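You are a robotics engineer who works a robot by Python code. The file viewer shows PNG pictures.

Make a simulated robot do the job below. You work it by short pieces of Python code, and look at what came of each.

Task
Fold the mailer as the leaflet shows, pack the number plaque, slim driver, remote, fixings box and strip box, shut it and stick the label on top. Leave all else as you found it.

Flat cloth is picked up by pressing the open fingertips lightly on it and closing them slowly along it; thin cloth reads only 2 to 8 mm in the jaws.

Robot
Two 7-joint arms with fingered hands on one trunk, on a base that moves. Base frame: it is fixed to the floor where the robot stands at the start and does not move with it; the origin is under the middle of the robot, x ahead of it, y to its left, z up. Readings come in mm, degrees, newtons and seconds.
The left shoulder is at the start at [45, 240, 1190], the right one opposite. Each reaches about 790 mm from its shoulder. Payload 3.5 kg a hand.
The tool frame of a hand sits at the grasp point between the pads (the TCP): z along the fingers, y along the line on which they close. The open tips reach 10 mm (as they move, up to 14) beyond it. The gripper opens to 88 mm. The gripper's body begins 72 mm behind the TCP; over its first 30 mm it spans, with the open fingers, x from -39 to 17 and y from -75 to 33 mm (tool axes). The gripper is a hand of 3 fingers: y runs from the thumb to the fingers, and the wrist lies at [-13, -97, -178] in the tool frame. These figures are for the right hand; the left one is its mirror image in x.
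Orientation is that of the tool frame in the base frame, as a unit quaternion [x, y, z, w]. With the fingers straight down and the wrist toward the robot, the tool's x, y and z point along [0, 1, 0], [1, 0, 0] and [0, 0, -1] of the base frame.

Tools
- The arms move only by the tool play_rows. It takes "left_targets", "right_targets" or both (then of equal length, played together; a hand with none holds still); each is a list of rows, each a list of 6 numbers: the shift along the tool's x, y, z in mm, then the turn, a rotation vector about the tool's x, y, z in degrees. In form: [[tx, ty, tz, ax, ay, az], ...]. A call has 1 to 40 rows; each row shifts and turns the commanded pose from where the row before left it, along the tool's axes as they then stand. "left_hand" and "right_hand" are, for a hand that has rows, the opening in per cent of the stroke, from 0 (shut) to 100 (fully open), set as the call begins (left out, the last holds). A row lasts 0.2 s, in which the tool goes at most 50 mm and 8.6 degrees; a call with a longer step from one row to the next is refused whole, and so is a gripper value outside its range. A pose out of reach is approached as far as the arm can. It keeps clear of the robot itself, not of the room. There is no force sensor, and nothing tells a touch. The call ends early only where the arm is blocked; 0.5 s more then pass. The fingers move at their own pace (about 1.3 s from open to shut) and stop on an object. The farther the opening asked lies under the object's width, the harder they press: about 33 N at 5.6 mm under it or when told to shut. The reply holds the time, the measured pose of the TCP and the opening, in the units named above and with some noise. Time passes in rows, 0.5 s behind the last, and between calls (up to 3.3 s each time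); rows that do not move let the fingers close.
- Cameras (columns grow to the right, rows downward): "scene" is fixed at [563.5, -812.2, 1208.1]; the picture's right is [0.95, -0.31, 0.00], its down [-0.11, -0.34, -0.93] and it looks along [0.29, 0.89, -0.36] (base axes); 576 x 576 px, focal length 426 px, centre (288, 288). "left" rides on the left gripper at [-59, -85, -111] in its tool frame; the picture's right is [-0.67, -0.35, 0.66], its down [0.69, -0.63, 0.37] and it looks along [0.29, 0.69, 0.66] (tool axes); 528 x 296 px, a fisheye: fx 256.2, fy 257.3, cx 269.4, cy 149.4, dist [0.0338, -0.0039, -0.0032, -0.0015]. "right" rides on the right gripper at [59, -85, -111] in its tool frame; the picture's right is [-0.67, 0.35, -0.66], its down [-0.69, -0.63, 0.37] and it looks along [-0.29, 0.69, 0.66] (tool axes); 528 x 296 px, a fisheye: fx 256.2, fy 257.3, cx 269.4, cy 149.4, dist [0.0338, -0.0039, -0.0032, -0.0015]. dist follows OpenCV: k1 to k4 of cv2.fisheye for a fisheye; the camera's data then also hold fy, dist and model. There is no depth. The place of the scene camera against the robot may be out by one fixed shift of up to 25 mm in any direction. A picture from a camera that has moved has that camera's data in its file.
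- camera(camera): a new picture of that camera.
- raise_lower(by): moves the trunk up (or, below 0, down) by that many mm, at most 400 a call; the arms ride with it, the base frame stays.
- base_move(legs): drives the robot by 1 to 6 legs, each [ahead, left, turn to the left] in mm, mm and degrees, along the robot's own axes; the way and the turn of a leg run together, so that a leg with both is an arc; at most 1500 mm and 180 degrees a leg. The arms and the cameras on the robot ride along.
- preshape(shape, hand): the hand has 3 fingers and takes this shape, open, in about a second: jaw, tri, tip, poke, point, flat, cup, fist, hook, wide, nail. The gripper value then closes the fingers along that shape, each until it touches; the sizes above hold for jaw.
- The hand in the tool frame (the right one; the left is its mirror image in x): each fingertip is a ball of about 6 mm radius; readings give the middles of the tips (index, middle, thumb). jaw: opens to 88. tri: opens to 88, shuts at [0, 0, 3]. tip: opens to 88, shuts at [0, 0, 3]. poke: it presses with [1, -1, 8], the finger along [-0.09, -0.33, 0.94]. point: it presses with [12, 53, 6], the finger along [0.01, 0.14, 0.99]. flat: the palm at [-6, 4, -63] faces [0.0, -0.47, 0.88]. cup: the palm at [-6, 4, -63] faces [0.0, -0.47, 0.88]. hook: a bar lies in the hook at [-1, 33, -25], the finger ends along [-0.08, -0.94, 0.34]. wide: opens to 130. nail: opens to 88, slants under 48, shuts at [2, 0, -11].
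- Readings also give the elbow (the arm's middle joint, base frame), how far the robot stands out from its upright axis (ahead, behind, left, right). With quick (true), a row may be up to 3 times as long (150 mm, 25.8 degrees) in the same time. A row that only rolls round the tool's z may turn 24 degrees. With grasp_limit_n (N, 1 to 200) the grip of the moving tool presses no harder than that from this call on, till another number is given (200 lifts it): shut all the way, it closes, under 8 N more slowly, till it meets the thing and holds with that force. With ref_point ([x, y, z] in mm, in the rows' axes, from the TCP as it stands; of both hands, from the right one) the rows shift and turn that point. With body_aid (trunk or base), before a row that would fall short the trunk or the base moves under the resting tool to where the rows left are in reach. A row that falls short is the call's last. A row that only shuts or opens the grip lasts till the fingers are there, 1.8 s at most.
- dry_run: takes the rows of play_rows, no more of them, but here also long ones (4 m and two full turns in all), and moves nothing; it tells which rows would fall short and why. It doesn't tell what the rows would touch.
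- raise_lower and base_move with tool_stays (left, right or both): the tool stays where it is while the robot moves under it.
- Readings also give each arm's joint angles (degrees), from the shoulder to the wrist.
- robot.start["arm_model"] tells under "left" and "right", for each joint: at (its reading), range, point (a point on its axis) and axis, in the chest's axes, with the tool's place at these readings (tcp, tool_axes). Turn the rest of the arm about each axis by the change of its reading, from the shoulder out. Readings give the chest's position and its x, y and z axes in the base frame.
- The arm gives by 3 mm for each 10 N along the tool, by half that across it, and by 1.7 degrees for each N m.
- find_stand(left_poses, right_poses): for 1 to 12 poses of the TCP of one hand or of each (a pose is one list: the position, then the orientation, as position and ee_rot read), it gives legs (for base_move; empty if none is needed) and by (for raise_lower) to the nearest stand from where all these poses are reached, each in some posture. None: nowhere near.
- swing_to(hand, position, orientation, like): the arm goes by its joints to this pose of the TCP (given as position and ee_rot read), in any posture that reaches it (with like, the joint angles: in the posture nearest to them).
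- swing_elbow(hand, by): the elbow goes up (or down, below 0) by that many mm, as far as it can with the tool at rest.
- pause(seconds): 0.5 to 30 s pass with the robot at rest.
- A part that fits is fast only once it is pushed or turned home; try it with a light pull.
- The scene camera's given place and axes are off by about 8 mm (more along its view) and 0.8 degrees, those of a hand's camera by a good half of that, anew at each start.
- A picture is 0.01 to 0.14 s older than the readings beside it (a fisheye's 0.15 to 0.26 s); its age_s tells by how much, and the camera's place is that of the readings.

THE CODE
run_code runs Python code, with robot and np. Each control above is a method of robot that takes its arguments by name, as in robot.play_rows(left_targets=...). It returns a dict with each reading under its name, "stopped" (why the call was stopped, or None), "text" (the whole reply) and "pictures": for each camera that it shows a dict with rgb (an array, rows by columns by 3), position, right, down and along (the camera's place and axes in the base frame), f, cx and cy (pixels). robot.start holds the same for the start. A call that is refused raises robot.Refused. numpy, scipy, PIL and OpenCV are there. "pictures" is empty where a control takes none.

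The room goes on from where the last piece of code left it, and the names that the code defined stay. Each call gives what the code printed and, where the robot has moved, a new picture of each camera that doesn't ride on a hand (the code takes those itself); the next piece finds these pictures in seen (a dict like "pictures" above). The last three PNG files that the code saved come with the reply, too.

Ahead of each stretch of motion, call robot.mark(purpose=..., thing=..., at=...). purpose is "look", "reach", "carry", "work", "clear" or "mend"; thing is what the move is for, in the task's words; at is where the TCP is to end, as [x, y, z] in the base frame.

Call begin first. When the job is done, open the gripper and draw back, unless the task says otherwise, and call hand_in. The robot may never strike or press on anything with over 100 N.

Request:
begin()

```text
The code runs in /workdir/runs/start0.
clock: 0.0
left_position: [455.3, 167.9, 912.6]
left_ee_rot: [0.707, 0.707, -0.001, -0.001]
left_gripper_width: 87.7
left_shape: jaw
left_fingertips: [[-5.0, 49.1, 1.7], [9.0, 50.5, 3.0], [0.1, -49.8, 0.6]]
left_joint angles: [19.9, -1.3, -4.8, 123.0, 37.2, -124.4, 51.3]
left_elbow: [141.1, 222.1, 904.6]
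right_position: [420.8, -242.7, 986.1]
right_ee_rot: [0.707, 0.707, -0.001, -0.001]
right_gripper_width: 87.6
right_shape: jaw
right_fingertips: [[5.0, 48.5, 2.7], [-9.5, 50.2, 2.1], [0.2, -50.4, 1.4]]
right_joint angles: [30.3, -11.0, 18.9, 135.6, 61.4, -162.0, 53.9]
right_elbow: [183.0, -176.1, 930.8]
trunk travel left (down, up): [-268.0, 186.0]
robot x, y, heading: [-1.6, -2.7, -0.0]
stands out: [519.0, 230.0, 300.0, 313.0]
chest position: [-0.5, -0.4, 1191.8]
chest axes: [[0.9954, 0.0, -0.0954], [0.0, 1.0, 0.0], [0.0954, 0.0, 0.9954]]
at 0 s; pictures: scene
```

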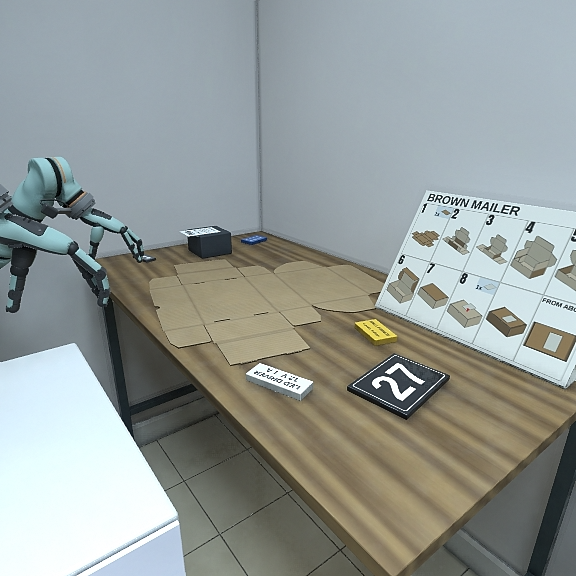

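```python
from PIL import Image
import cv2, json
print(robot.start.keys())
print(robot.start['arm_model'])
P={}
for c in ['scene','left','right']:
    r=robot.camera(camera=c)
    p=r['pictures'][c]
    P[c]=p
    print(c,{k:v for k,v in p.items() if k!='rgb'})
    im=Image.fromarray(p['rgb'])
    im=im.resize((im.width*2,im.height*2),Image.LANCZOS)
    im.save(f'{c}.png')
```

```text
dict_keys(['stopped', 'text', 'clock', 'left_position', 'left_ee_rot', 'left_gripper_width', 'left_shape', 'left_fingertips', 'left_joint angles', 'left_elbow', 'right_position', 'right_ee_rot', 'right_gripper_width', 'right_shape', 'right_fingertips', 'right_joint angles', 'right_elbow', 'trunk travel left (down, up)', 'robot x, y, heading', 'stands out', 'chest position', 'chest axes', 'pictures', 'arm_model'])
{'left': {'at': [19.87, -1.26, -4.83, 122.97, 37.18, -124.43, 51.27], 'range': [[-66.0, 170.0], [-23.0, 147.0], [-147.0, 147.0], [2.0, 144.0], [-164.0, 164.0], [-164.0, 164.0], [-172.0, 172.0]], 'point': [[37.4, 173.0, 1.0], [44.2, 240.1, 2.2], [73.5, 236.6, -83.2], [168.6, 223.1, -273.0], [246.1, 207.1, -218.8], [363.0, 181.2, -65.6], [400.2, 181.2, -106.2]], 'axis': [[0.0006, -0.9553, -0.2955], [0.9398, -0.1004, 0.3267], [-0.3244, 0.0387, 0.9451], [-0.1863, -0.9822, -0.0237], [-0.6015, 0.1331, -0.7877], [-0.836, -0.5417, -0.0882], [-0.6761, 0.0, 0.7368]], 'slides': [False, False, False, False, False, False, False], 'tcp': [476.6, 168.5, -233.3], 'tool_axes': [[0.0001, 1.0, 0.0], [0.9953, -0.0001, 0.0965], [0.0965, 0.0, -0.9953]]}, 'right': {'at': [30.29, -11.0, 18.89, 135.56, 61.45, -162.01, 53.95], 'range': [[-66.0, 170.0], [-23.0, 147.0], [-147.0, 147.0], [2.0, 144.0], [-164.0, 164.0], [-164.0, 164.0], [-172.0, 172.0]], 'point': [[37.4, -173.0, 1.0], [47.4, -239.6, 3.6], [87.7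, -219.1, -74.6], [207.6, -176.3, -245.0], [263.1, -201.0, -170.8], [322.8, -255.6, 6.0], [359.9, -255.6, -34.6]], 'axis': [[-0.0006, -0.9553, 0.2955], [-0.8625, -0.1491, -0.4836], [0.4464, 0.2263, -0.8658], [-0.0535, -0.959, -0.2783], [0.3068, -0.281, 0.9094], [0.8541, -0.5095, 0.1044], [0.6757, -0.0001, -0.7371]], 'slides': [False, False, False, False, False, False, False], 'tcp': [436.3, -242.9, -161.7], 'tool_axes': [[-0.0001, 1.0, -0.0001], [0.9954, 0.0001, 0.096], [0.096, -0.0001, -0.9954]]}}
scene {'position': array([ 563.5, -812.2, 1208.1]), 'right': array([ 0.9514, -0.308 ,  0.    ]), 'down': array([-0.1109, -0.3426, -0.9329]), 'along': array([ 0.2874,  0.8876, -0.3601]), 'f': 426.1, 'cx': 288.0, 'cy': 288.0, 'age_s': 0.045}
left {'position': array([ 369.4,  109.4, 1022.6]), 'right': array([-0.3481, -0.6704, -0.6553]), 'down': array([-0.6298,  0.685 , -0.3662]), 'along': array([ 0.6944,  0.2852, -0.6606]), 'f': 256.2, 'cx': 269.4, 'cy': 149.4, 'fy': 257.3, 'dist': array([ 0.0338, -0.0039, -0.0032, -0.0015]), 'model': 'fisheye', 'age_s': 0.249}
right {'position': array([ 336.2, -185.2, 1097.9]), 'right': array([ 0.3504, -0.6698,  0.6546]), 'down': array([-0.6297, -0.6859, -0.3648]), 'along': array([ 0.6934, -0.2843, -0.6622]), 'f': 256.2, 'cx': 269.4, 'cy': 149.4, 'fy': 257.3, 'dist': array([ 0.0338, -0.0039, -0.0032, -0.0015]), 'model': 'fisheye', 'age_s': 0.178}
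at 0 s; pictures: scene.png, left.png, right.png
```

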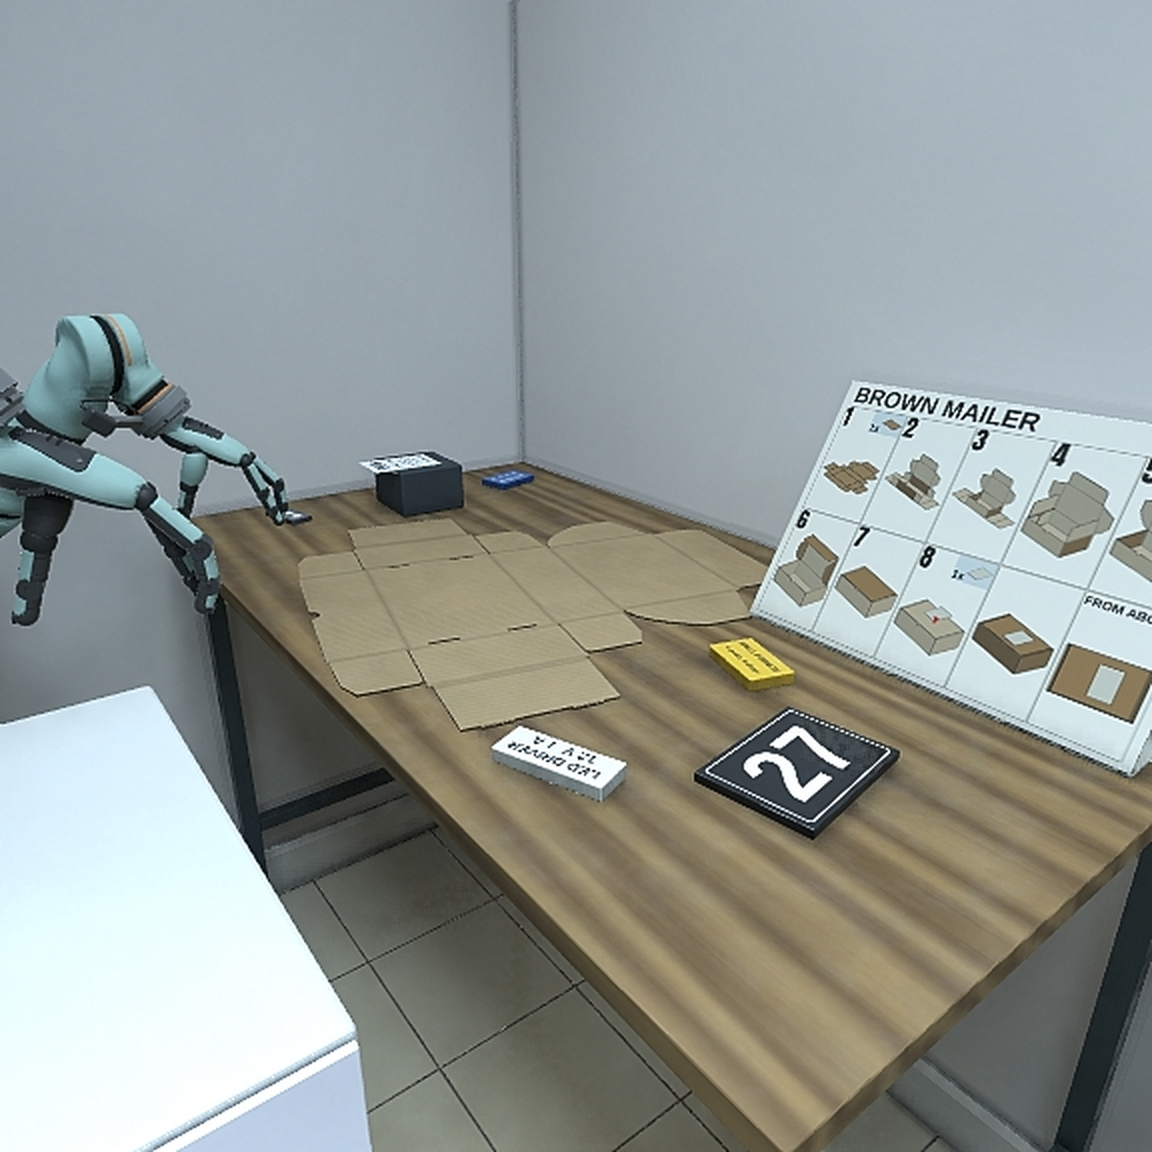

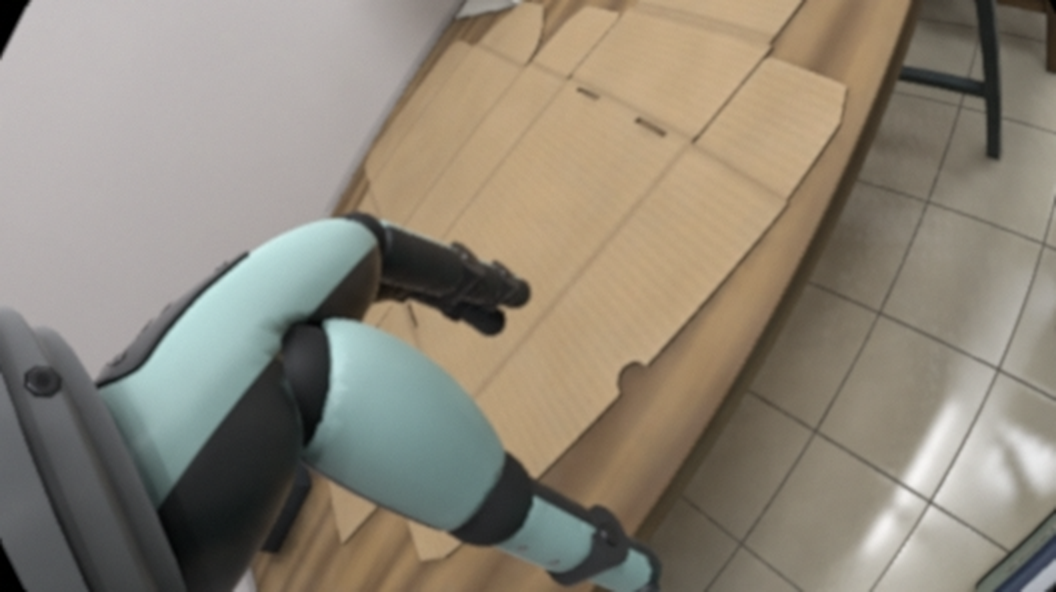

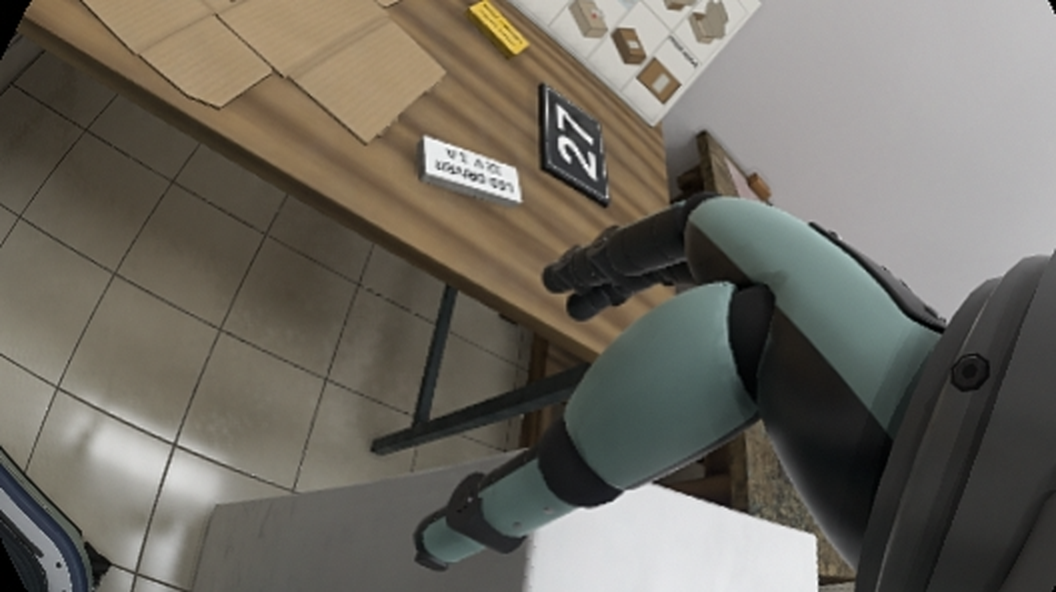

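```python
def avg(c,n=8):
    L=[robot.camera(camera=c)['pictures'][c] for i in range(n)]
    p=dict(L[-1]); p['rgb']=np.mean([l['rgb'].astype(float) for l in L],0).clip(0,255).astype(np.uint8)
    return p
def crop(p,box,s,name):
    im=Image.fromarray(p['rgb']).crop(box)
    im=im.resize((int(im.width*s),int(im.height*s)),Image.BICUBIC); im.save(name)
S0=avg('scene',12)
print(robot.camera(camera='scene')['clock'] if 'clock' in robot.camera(camera='scene') else None)
crop(S0,(370,180,576,400),6,'a.png')
crop(S0,(130,215,400,375),5,'b.png')
crop(S0,(400,200,576,300),8,'c.png')
```

```text
None
at 0 s; pictures: a.png, b.png, c.png
```

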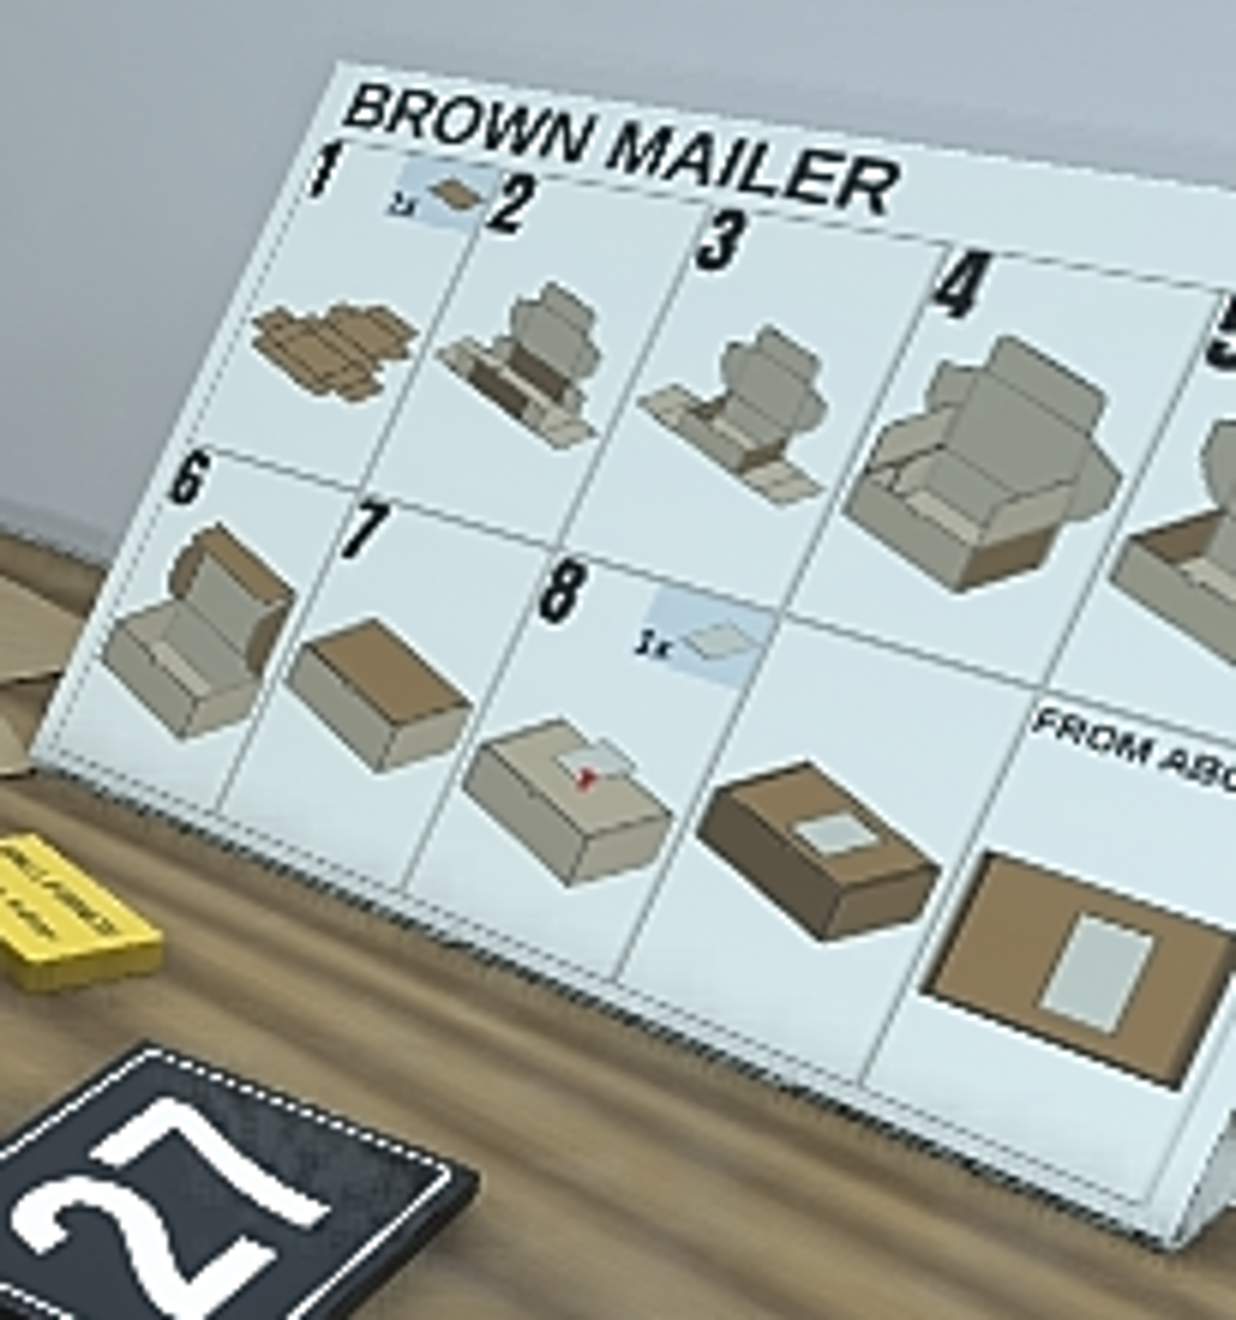

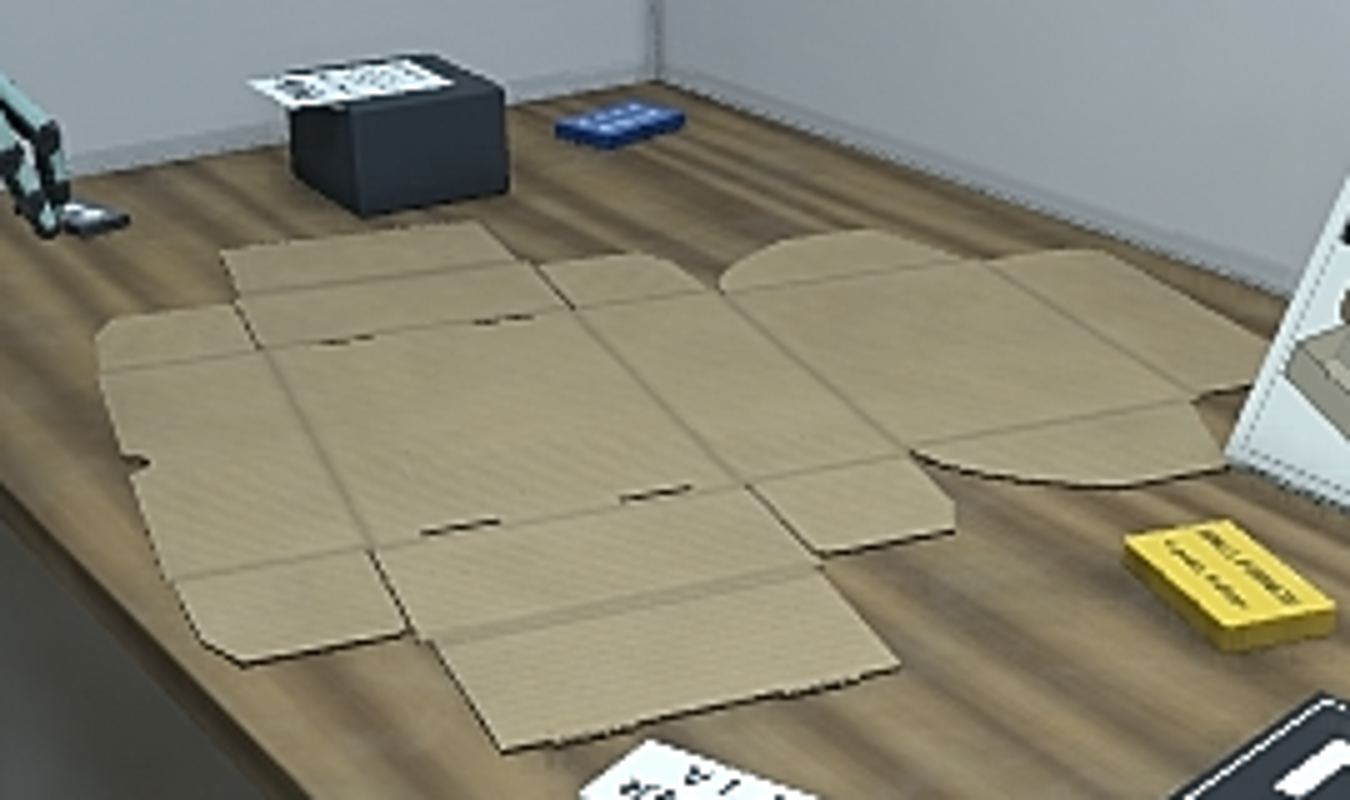

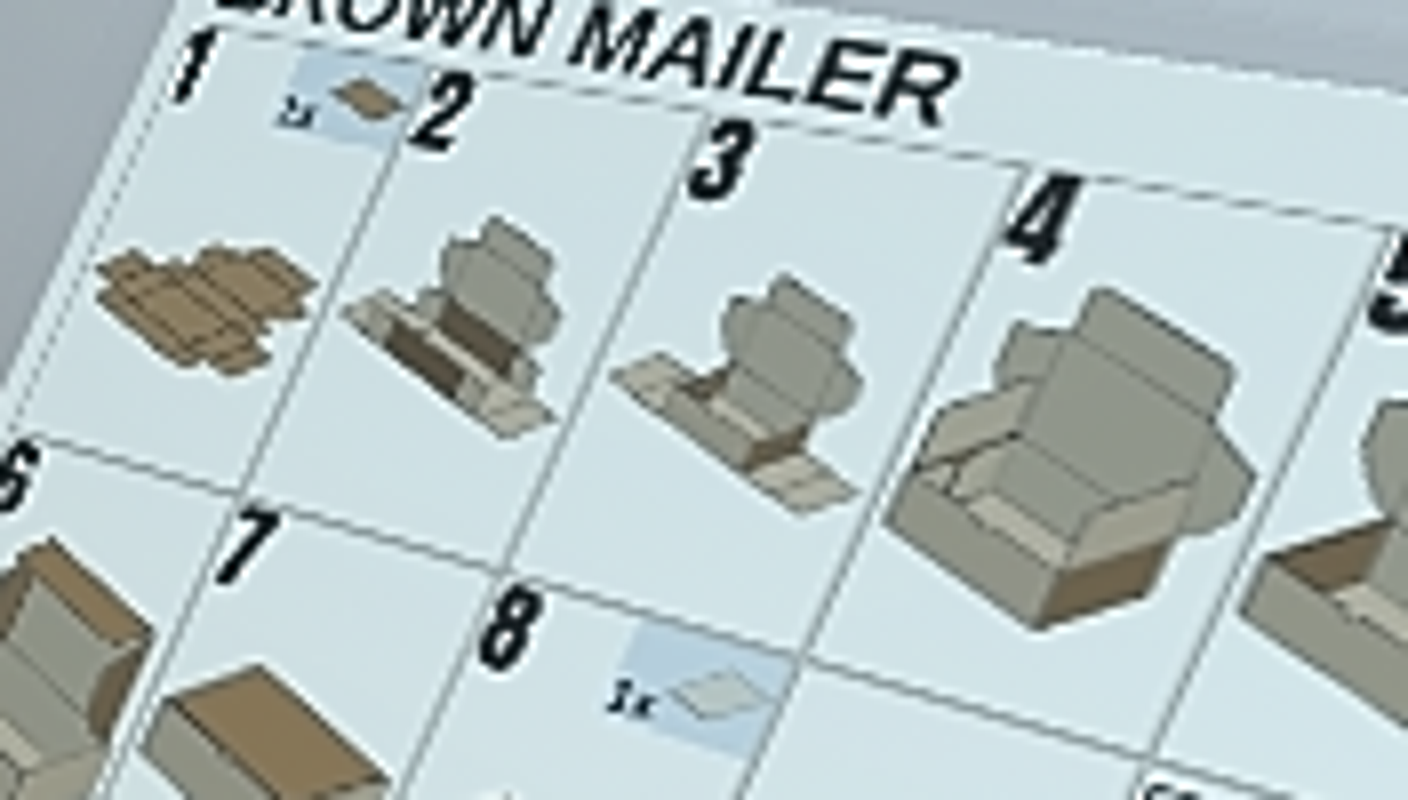

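```python
from scipy.spatial.transform import Rotation as Rot
from scipy.optimize import least_squares
L0=avg('left',6); R0=avg('right',6)
def camR(p): return np.array([p['right'],p['down'],p['along']],float)
def ray(p,u,v):
    if p.get('model')=='fisheye':
        x=(u-p['cx'])/p['f']; y=(v-p['cy'])/p['fy']; td=np.hypot(x,y); k=p['dist']; t=td
        for i in range(20): t=td/(1+k[0]*t**2+k[1]*t**4+k[2]*t**6+k[3]*t**8)
        d=np.array([np.sin(t)*x/max(td,1e-9),np.sin(t)*y/max(td,1e-9),np.cos(t)])
    else:
        d=np.array([(u-p['cx'])/p['f'],(v-p['cy'])/p['f'],1.]); d/=np.linalg.norm(d)
    return camR(p).T@d
def proj(p,X):
    X=np.asarray(X,float); c=(X-p['position'])@camR(p).T
    if p.get('model')=='fisheye':
        r=np.hypot(c[...,0],c[...,1]); t=np.arctan2(r,c[...,2]); k=p['dist']
        td=t*(1+k[0]*t**2+k[1]*t**4+k[2]*t**6+k[3]*t**8)
        td=np.where(t>1.6,10,td)
        r=np.maximum(r,1e-9)
        return np.stack([p['cx']+p['f']*td*c[...,0]/r,p['cy']+p['fy']*td*c[...,1]/r],-1)
    return np.stack([p['cx']+p['f']*c[...,0]/c[...,2],p['cy']+p['f']*c[...,1]/c[...,2]],-1)
def onz(p,u,v,z):
    d=ray(p,u,v); return p['position']+d*(z-p['position'][2])/d[2]
def tri(obs):
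    A=np.zeros((3,3)); b=np.zeros(3)
    for p,u,v in obs:
        d=ray(p,u,v); M=np.eye(3)-np.outer(d,d); A+=M; b+=M@p['position']
    X=np.linalg.solve(A,b)
    return X.round(1),[np.round(proj(p,X)-[u,v],1) for p,u,v in obs]
def sb(x,y): return (130+x/5-.5,215+y/5-.5)
def h2(x,y): return (x/2-.5,y/2-.5)
print(tri([(S0,*sb(372,550)),(L0,*h2(695,140))]))
print(tri([(S0,*sb(747,485)),(L0,*h2(571,77))]))
print(tri([(S0,*sb(503,750)),(R0,*h2(366,143))]))
print(tri([(S0,*sb(900,663)),(R0,*h2(446,71))]))
print(tri([(S0,*sb(243,663)),(R0,*h2(219,108)),(L0,*h2(845,87))]))
print(tri([(L0,*h2(845,87)),(R0,*h2(219,108))]))
print(tri([(S0,*sb(408,630)),(R0,*h2(272,73)),(L0,*h2(769,56))]))
crop(L0,(160,0,460,200),4,'a.png'); crop(R0,(20,0,340,130),4,'b.png')
```

```text
(array([641. ,  60.7, 780.6]), [array([-3.3,  4.4]), array([-7.6, -4.3])])
(array([824.8,  77.8, 780.2]), [array([-1.6,  3.8]), array([-4.5, -2.3])])
(array([ 671.3, -104.8,  770.3]), [array([-2.3,  3.9]), array([ 2.1, -4.4])])
(array([842.1, -87.4, 769.8]), [array([-1.3,  3.6]), array([ 1.6, -3. ])])
(array([572.4, -20.7, 780.9]), [array([-6.8,  3.6]), array([ 5.3, -0.9]), array([-8.2, -0.1])])
(array([557.7, -21.9, 788.6]), [array([-0.5, -0.4]), array([-0.3,  0.4])])
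(array([639.6, -15.5, 780.3]), [array([-6.6,  4.3]), array([ 6.1, -0.8]), array([-7.5,  1. ])])
at 0 s; pictures: a.png, b.png
```

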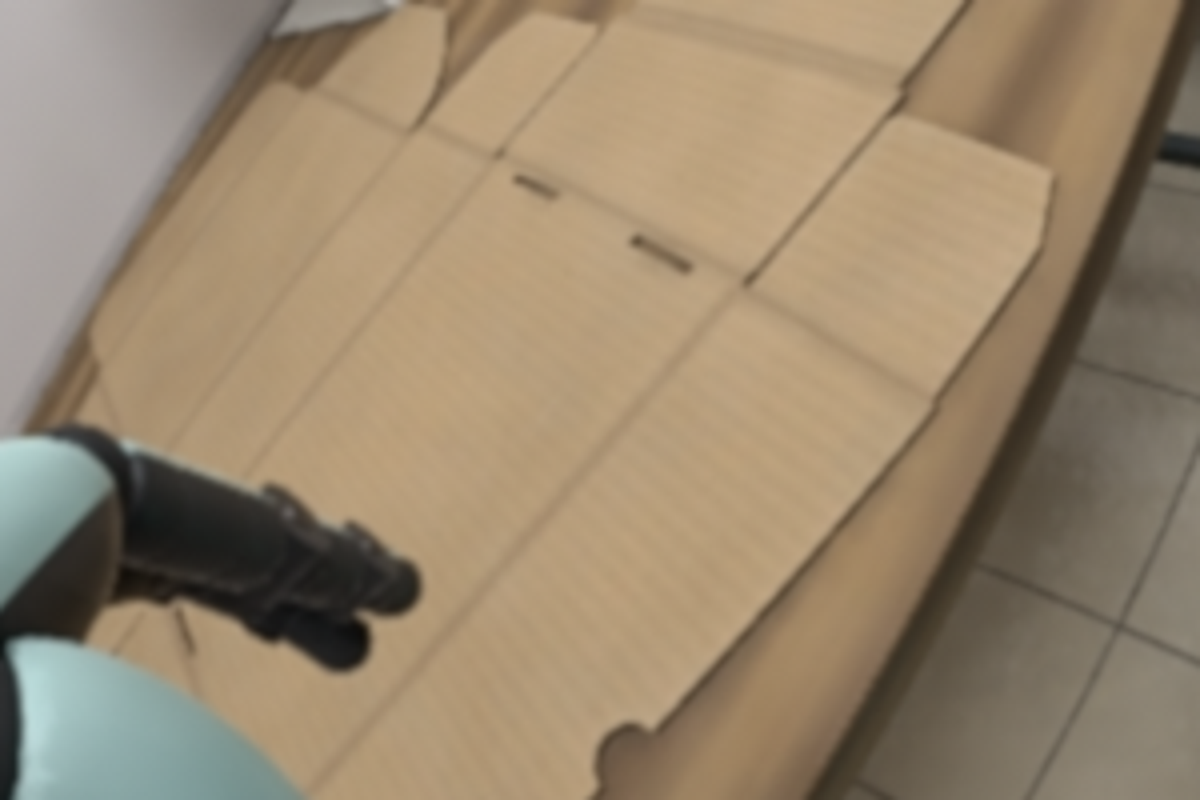

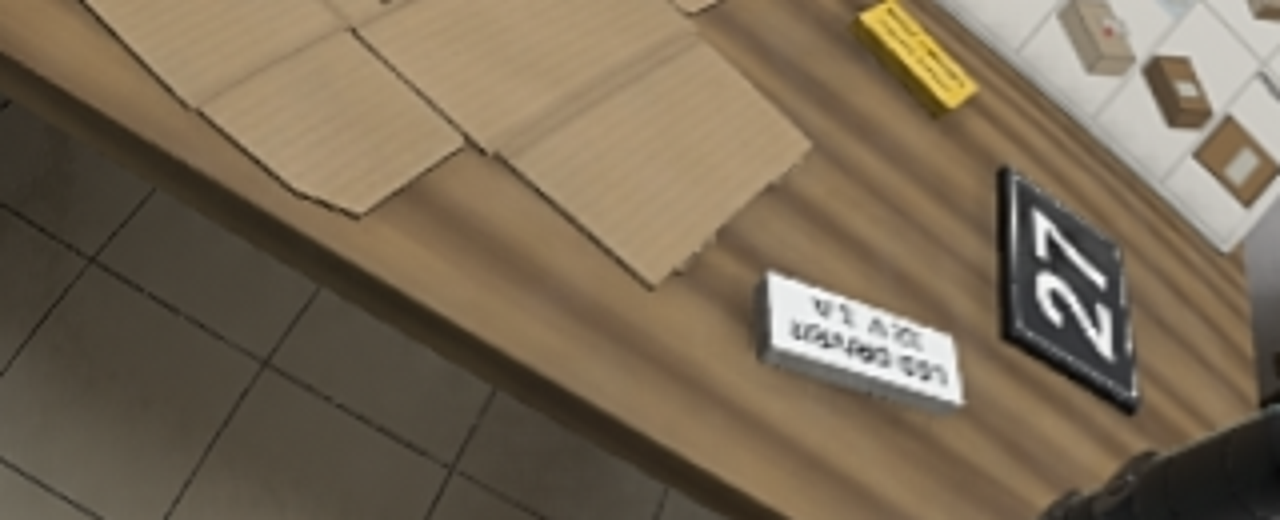

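```python
crop(S0,(145,290,325,375),8,'a.png')
crop(S0,(135,215,315,315),8,'b.png')
crop(S0,(235,305,460,425),6,'c.png')
```

```text
at 0 s; pictures: a.png, b.png, c.png
```

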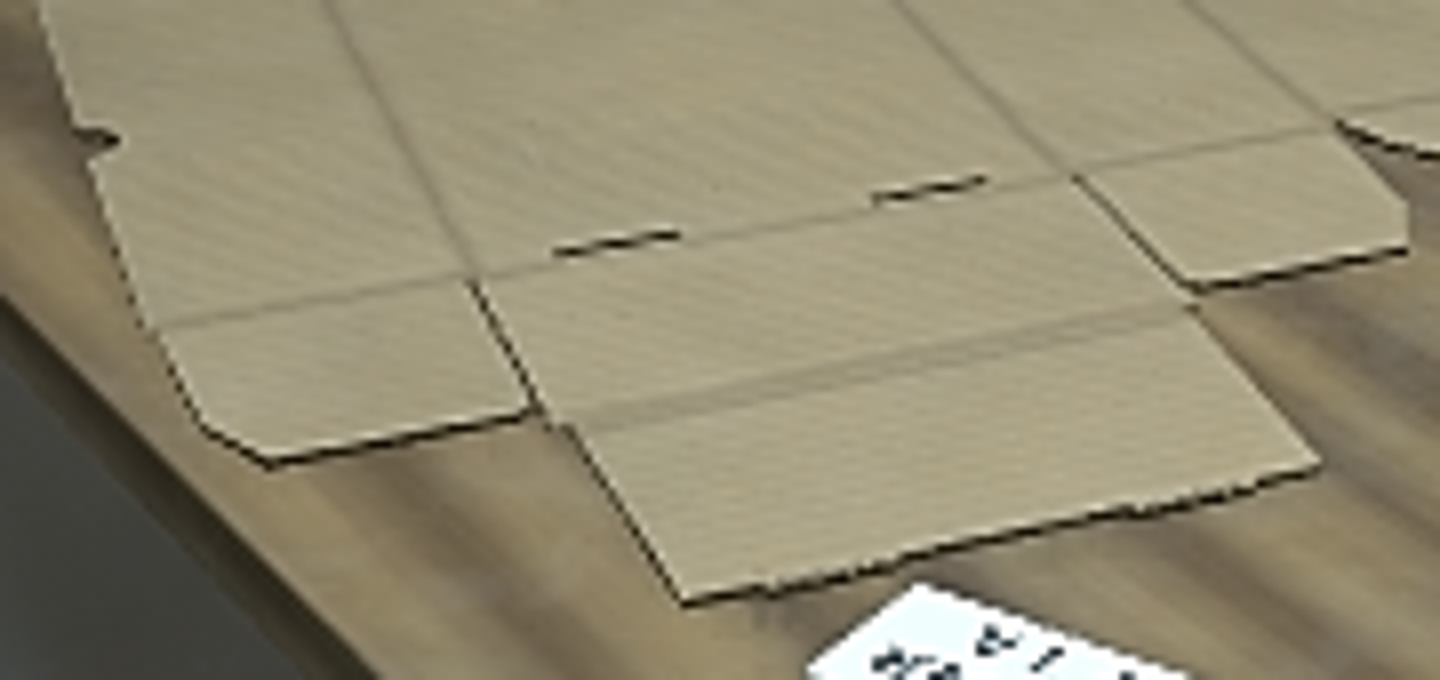

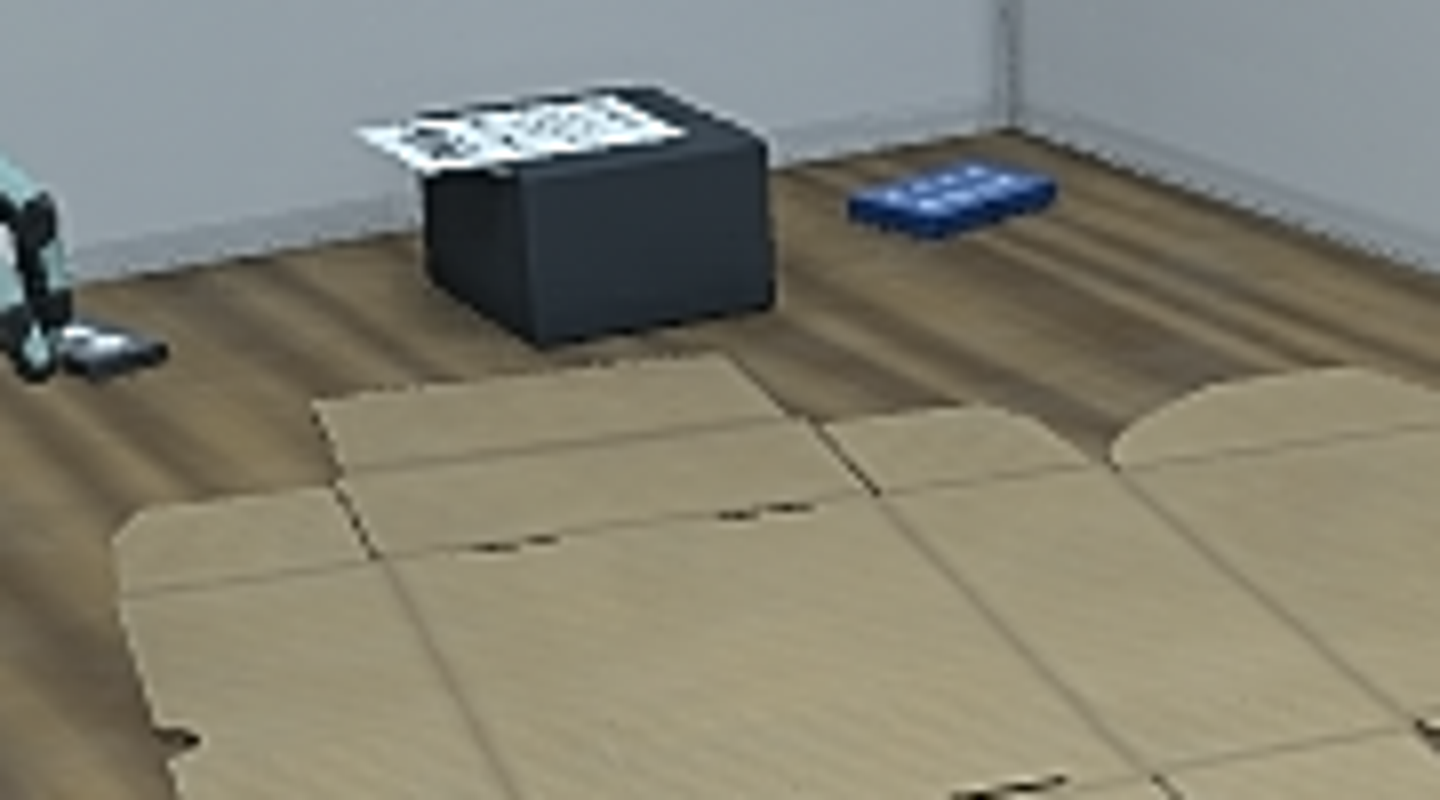

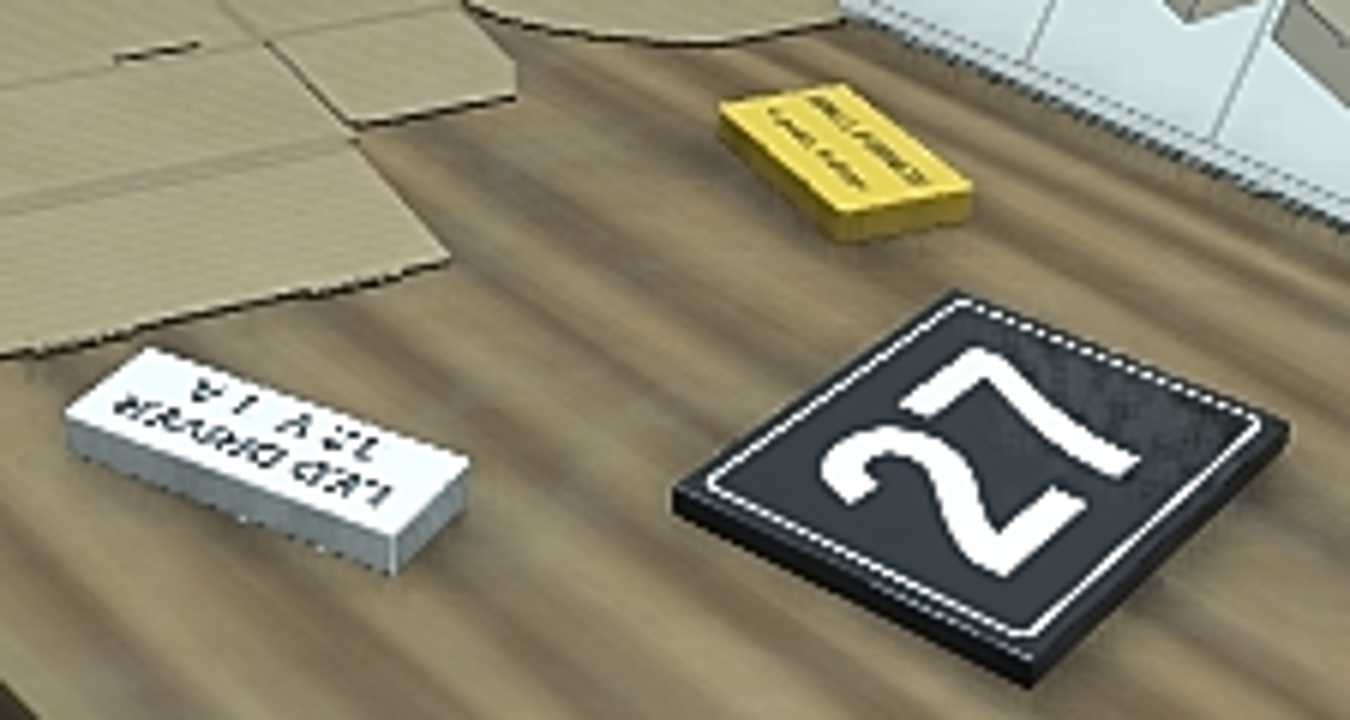

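```python
from PIL import ImageDraw
st=robot.start
def pose(r,h): return np.array(r[h+'_position'],float),Rot.from_quat(r[h+'_ee_rot']).as_matrix()
def tips(r,h):
    p,R=pose(r,h); return np.array(r[h+'_fingertips'])@R.T+p
def cropm(p,box,s,name,pts=(),lines=(),col='red'):
    im=Image.fromarray(p['rgb']).crop(box)
    im=im.resize((int(im.width*s),int(im.height*s)),Image.BICUBIC); d=ImageDraw.Draw(im)
    for X in pts:
        u=(proj(p,X)-box[:2])*s; d.ellipse([u[0]-3,u[1]-3,u[0]+3,u[1]+3],outline=col)
    for a,b in lines:
        Q=np.linspace(a,b,12); u=(proj(p,Q)-box[:2])*s
        d.line([tuple(x) for x in u],fill=col,width=1)
    im.save(name)
cropm(S0,(0,210,170,330),8,'a.png',list(tips(st,'left'))+list(tips(st,'right')))
cropm(L0,(180,100,350,296),5,'b.png',list(tips(st,'left')))
cropm(R0,(190,100,360,296),5,'c.png',list(tips(st,'right')))
print(tips(st,'left'),tips(st,'right'))
```

```text
[[504.3949945  162.9        910.76111033]
 [505.79131139 176.9        909.45715515]
 [405.49850195 168.         912.14087906]] [[ 469.29216805 -237.7         983.26281164]
 [ 470.99385856 -252.2         983.8580002 ]
 [ 370.39624127 -242.5         984.84257957]]
at 0 s; pictures: a.png, b.png, c.png
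```

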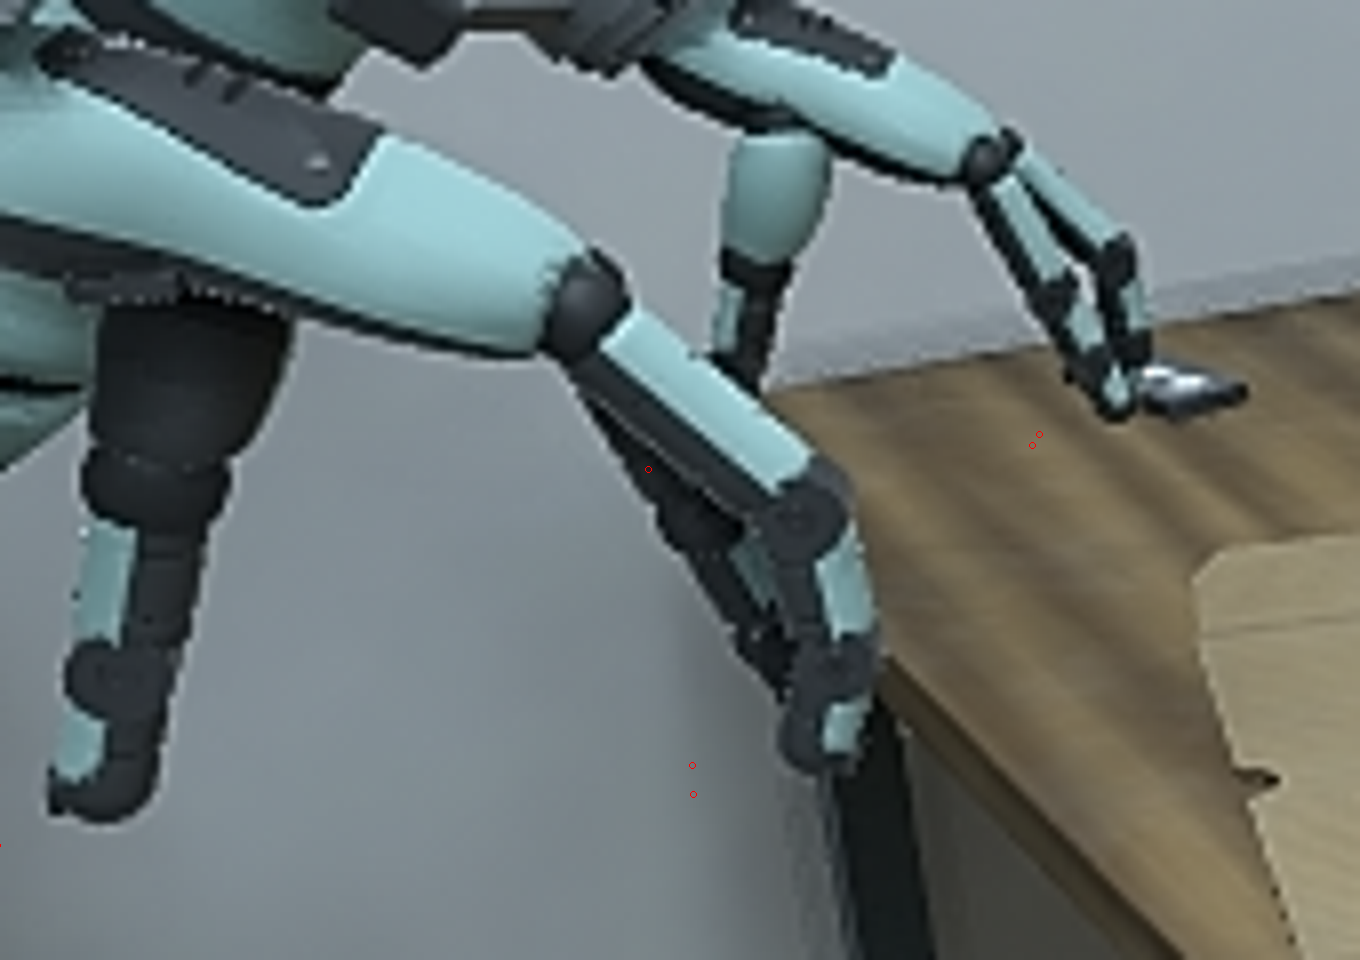

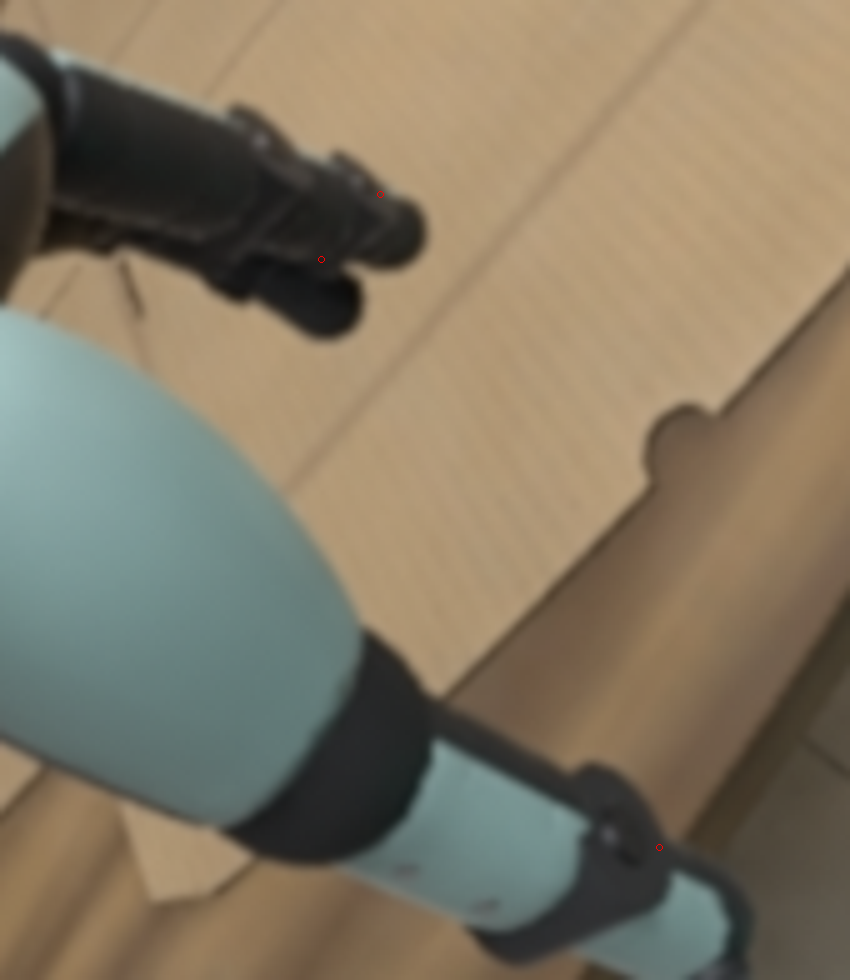

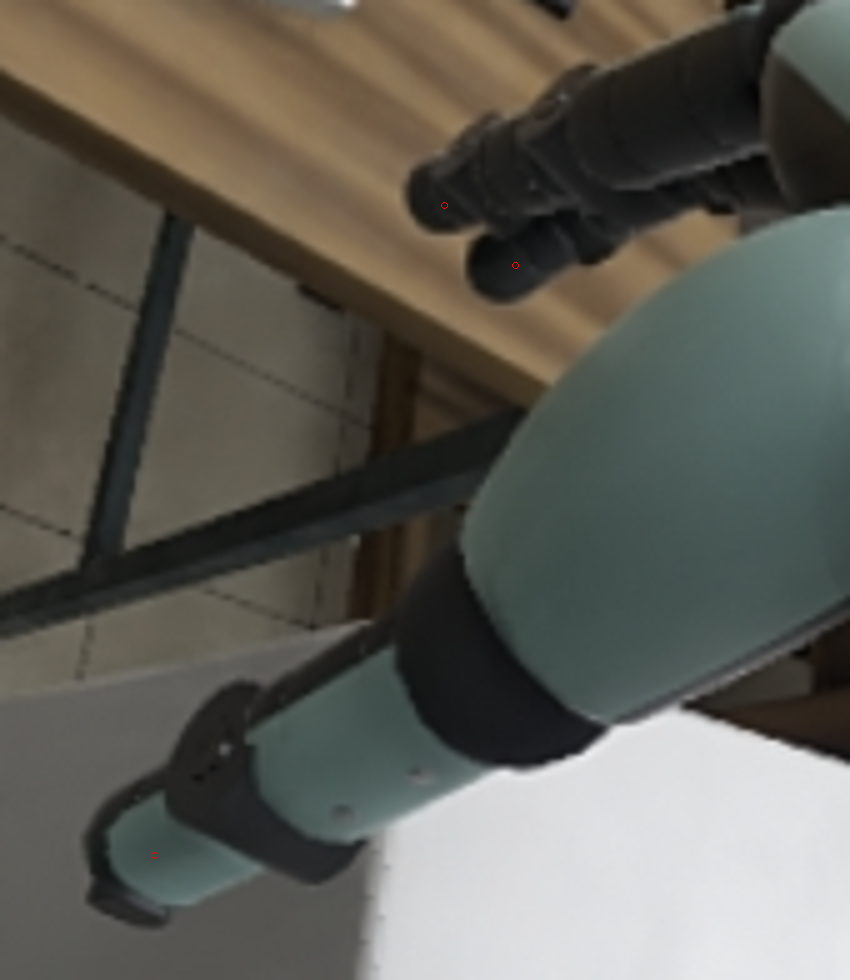

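```python
def adj(p,c):
    q=dict(p); R=camR(p)
    q['position']=p['position']+R.T@c[:3]
    R2=Rot.from_rotvec(np.radians(c[3:6])).as_matrix()@R
    q['right'],q['down'],q['along']=R2
    return q
def cu(x0,y0,s): return lambda x,y:(x0+x/s,y0+y/s)
sa=cu(145,290,8); la=cu(160,0,4); ra=cu(20,0,4); sc=cu(235,305,6)
pts={ # name: (group, obs)
'A':('b',dict(S=sa(268,462),L=la(1053,175),R=ra(359,214))),
'B':('b',dict(S=sa(530,407),L=la(897,113),R=ra(461,148))),
'C':('b',dict(S=sa(473,279),L=la(746,286),R=ra(353,30))),
'D':('b',dict(S=sa(155,332),L=la(934,402),R=ra(199,108))),
'E':('b',dict(S=sa(682,602),R=ra(652,287))),
'F':('b',dict(S=sa(1320,461),R=ra(811,145))),
'G':('b',dict(S=sa(1075,176),L=la(498,157))),
'H':('b',dict(S=sa(1195,288),L=la(592,27),R=ra(692,12))),
'I':('b',dict(S=sa(1406,247),L=la(530,14))),
's1':('b',dict(S=sa(555,253),L=la(690,267))),
's2':('b',dict(S=sa(680,234),L=la(633,240))),
's3':('b',dict(S=sa(873,199),L=la(556,195))),
's4':('b',dict(S=sa(987,180),L=la(515,178))),
'K':('b',dict(S=sa(1338,122),L=la(415,127))),
'N':('b',dict(S=sa(90,160),L=la(657,729))),
'd1':('d',dict(S=sc(148,346),R=ra(766,272))),
'd2':('d',dict(S=sc(470,460),R=ra(950,326))),
'd3':('d',dict(S=sc(393,535),R=ra(964,403))),
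'd4':('d',dict(S=sc(66,412),R=ra(770,344))),
'p1':('p',dict(S=sc(955,290),R=ra(1008,168))),
'p2':('p',dict(S=sc(1290,425),R=ra(1118,240))),
'p3':('p',dict(S=sc(1030,660),R=ra(1138,400))),
'p4':('p',dict(S=sc(673,487),R=ra(1010,330))),
'f1':('f',dict(S=sc(973,183),R=ra(978,88))),
'f2':('f',dict(S=sc(840,212),R=ra(945,108))),
'f3':('f',dict(S=sc(720,103),R=ra(860,15))),
}
tl,tr=tips(st,'left'),tips(st,'right')
s_=cu(0,210,8); l_=cu(180,100,5); r_=cu(190,100,5)
known=[('S',tr[2],s_(110,780),1),('S',tr[1],s_(815,735),1),('S',tl[0],s_(1116,398),1),
('L',tl[0],l_(390,234),1),('L',tl[1],l_(326,303),1),('L',tl[2],l_(700,935),3),
('R',tr[0],r_(440,198),1),('R',tr[1],r_(503,267),1),('R',tr[2],r_(140,855),3)]
names=list(pts); G=['b','d','p','f']
base={'S':S0,'L':L0,'R':R0}
def unpack(x):
    C={k:adj(base[k],x[6*i:6*i+6]) for i,k in enumerate('SLR')}
    Z=dict(zip(G,x[18:22])); X={n:np.array([x[22+2*i],x[23+2*i],Z[pts[n][0]]]) for i,n in enumerate(names)}
    return C,Z,X
def res(x):
    C,Z,X=unpack(x); r=[]
    for n in names:
        for k,uv in pts[n][1].items(): r+=list((proj(C[k],X[n])-uv)/0.6)
    for k,Xk,uv,s in known: r+=list((proj(C[k],Xk)-uv)/s)
    r+=list(x[0:3]/15)+list(x[3:6]/0.6)+list(x[6:9]/3)+list(x[9:12]/0.4)+list(x[12:15]/3)+list(x[15:18]/0.4)
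    return np.array(r)
x0=np.r_[np.zeros(18),[785]*4,np.concatenate([onz(S0,*pts[n][1]['S'],785)[:2] for n in names])]
o=least_squares(res,x0,loss='soft_l1')
C,Z,X=unpack(o.x); print(o.x[:18].reshape(3,6).round(2),Z,o.cost, np.abs(o.fun).max())
cov=np.linalg.inv(o.jac.T@o.jac); print(np.sqrt(np.diag(cov))[:24].round(2))
for n in names: print(n,X[n].round(1))
CAL={'scene':o.x[0:6],'left':o.x[6:12],'right':o.x[12:18]}
def top(p,z,xr,yr,s,name=None,grid=50,rgb=False):
    # image: up=+x, left=+y
    xs=np.arange(xr[1],xr[0],-1/s); ys=np.arange(yr[1],yr[0],-1/s)
    XX,YY=np.meshgrid(xs,ys,indexing='ij'); W=np.stack([XX,YY,np.full_like(XX,z)],-1)
    uv=proj(p,W).astype(np.float32)-0.5
    out=cv2.remap(p['rgb'],uv[...,0],uv[...,1],cv2.INTER_CUBIC)
    im=Image.fromarray(out); d=ImageDraw.Draw(im)
    if grid:
        for x in range(int(np.ceil(xr[0]/grid))*grid,int(xr[1]),grid):
            v=(xr[1]-x)*s; d.text((2,v-5),str(x),fill='yellow')
            for y in range(int(np.ceil(yr[0]/grid))*grid,int(yr[1]),grid):
                u=(yr[1]-y)*s; d.line([u-3,v,u+3,v],fill='cyan'); d.line([u,v-3,u,v+3],fill='cyan')
        for y in range(int(np.ceil(yr[0]/grid))*grid,int(yr[1]),grid):
            d.text(((yr[1]-y)*s-8,2),str(y),fill='yellow')
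    if name: im.save(name)
    return im
top(C['S'],Z['b'],(450,1300),(-600,950),1,'a.png')
top(C['L'],Z['b'],(450,1250),(-200,600),1.3,'b.png')
```

```text
[[-25.81   4.55  14.44   0.33   0.05   0.46]
 [ -1.31  -6.48   8.22   0.32   0.07  -0.8 ]
 [  0.04   0.39   0.16   0.09  -0.43   0.23]] {'b': np.float64(780.8664942949569), 'd': np.float64(790.8647962945586), 'p': np.float64(786.3219974283971), 'f': np.float64(791.8251661884723)} 27.88987583887618 2.7392790696622726
[4.64 2.86 6.29 0.21 0.24 0.2  1.07 1.11 2.11 0.3  0.31 0.33 1.1  1.04
 1.75 0.25 0.28 0.2  2.05 2.08 2.43 2.72 1.9  1.61]
A [564.9 -22.3 780.9]
B [629.4 -17.  780.9]
C [626.2  62.9 780.9]
D [541.8  56.5 780.9]
E [ 650.3 -116.8  780.9]
F [ 812.4 -100.8  780.9]
G [802.5  79.  780.9]
H [816.4   2.  780.9]
I [878.7   7.  780.9]
s1 [651.1  69.8 780.9]
s2 [685.5  74.  780.9]
s3 [742.9  78.1 780.9]
s4 [777.4  82.5 780.9]
K [890.2  91.7 780.9]
N [529.  174.5 780.9]
d1 [ 699.5 -143.1  790.9]
d2 [ 772.5 -224.7  790.9]
d3 [ 739.2 -254.   790.9]
d4 [ 668.3 -169.5  790.9]
p1 [ 953.8 -180.6  786.3]
p2 [1009.5 -272.5  786.3]
p3 [ 878.2 -343.2  786.3]
p4 [ 823.  -250.3  786.3]
f1 [ 992.4 -126.   791.8]
f2 [ 940.2 -128.   791.8]
f3 [938.  -44.  791.8]
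at 0 s; pictures: a.png, b.png
```

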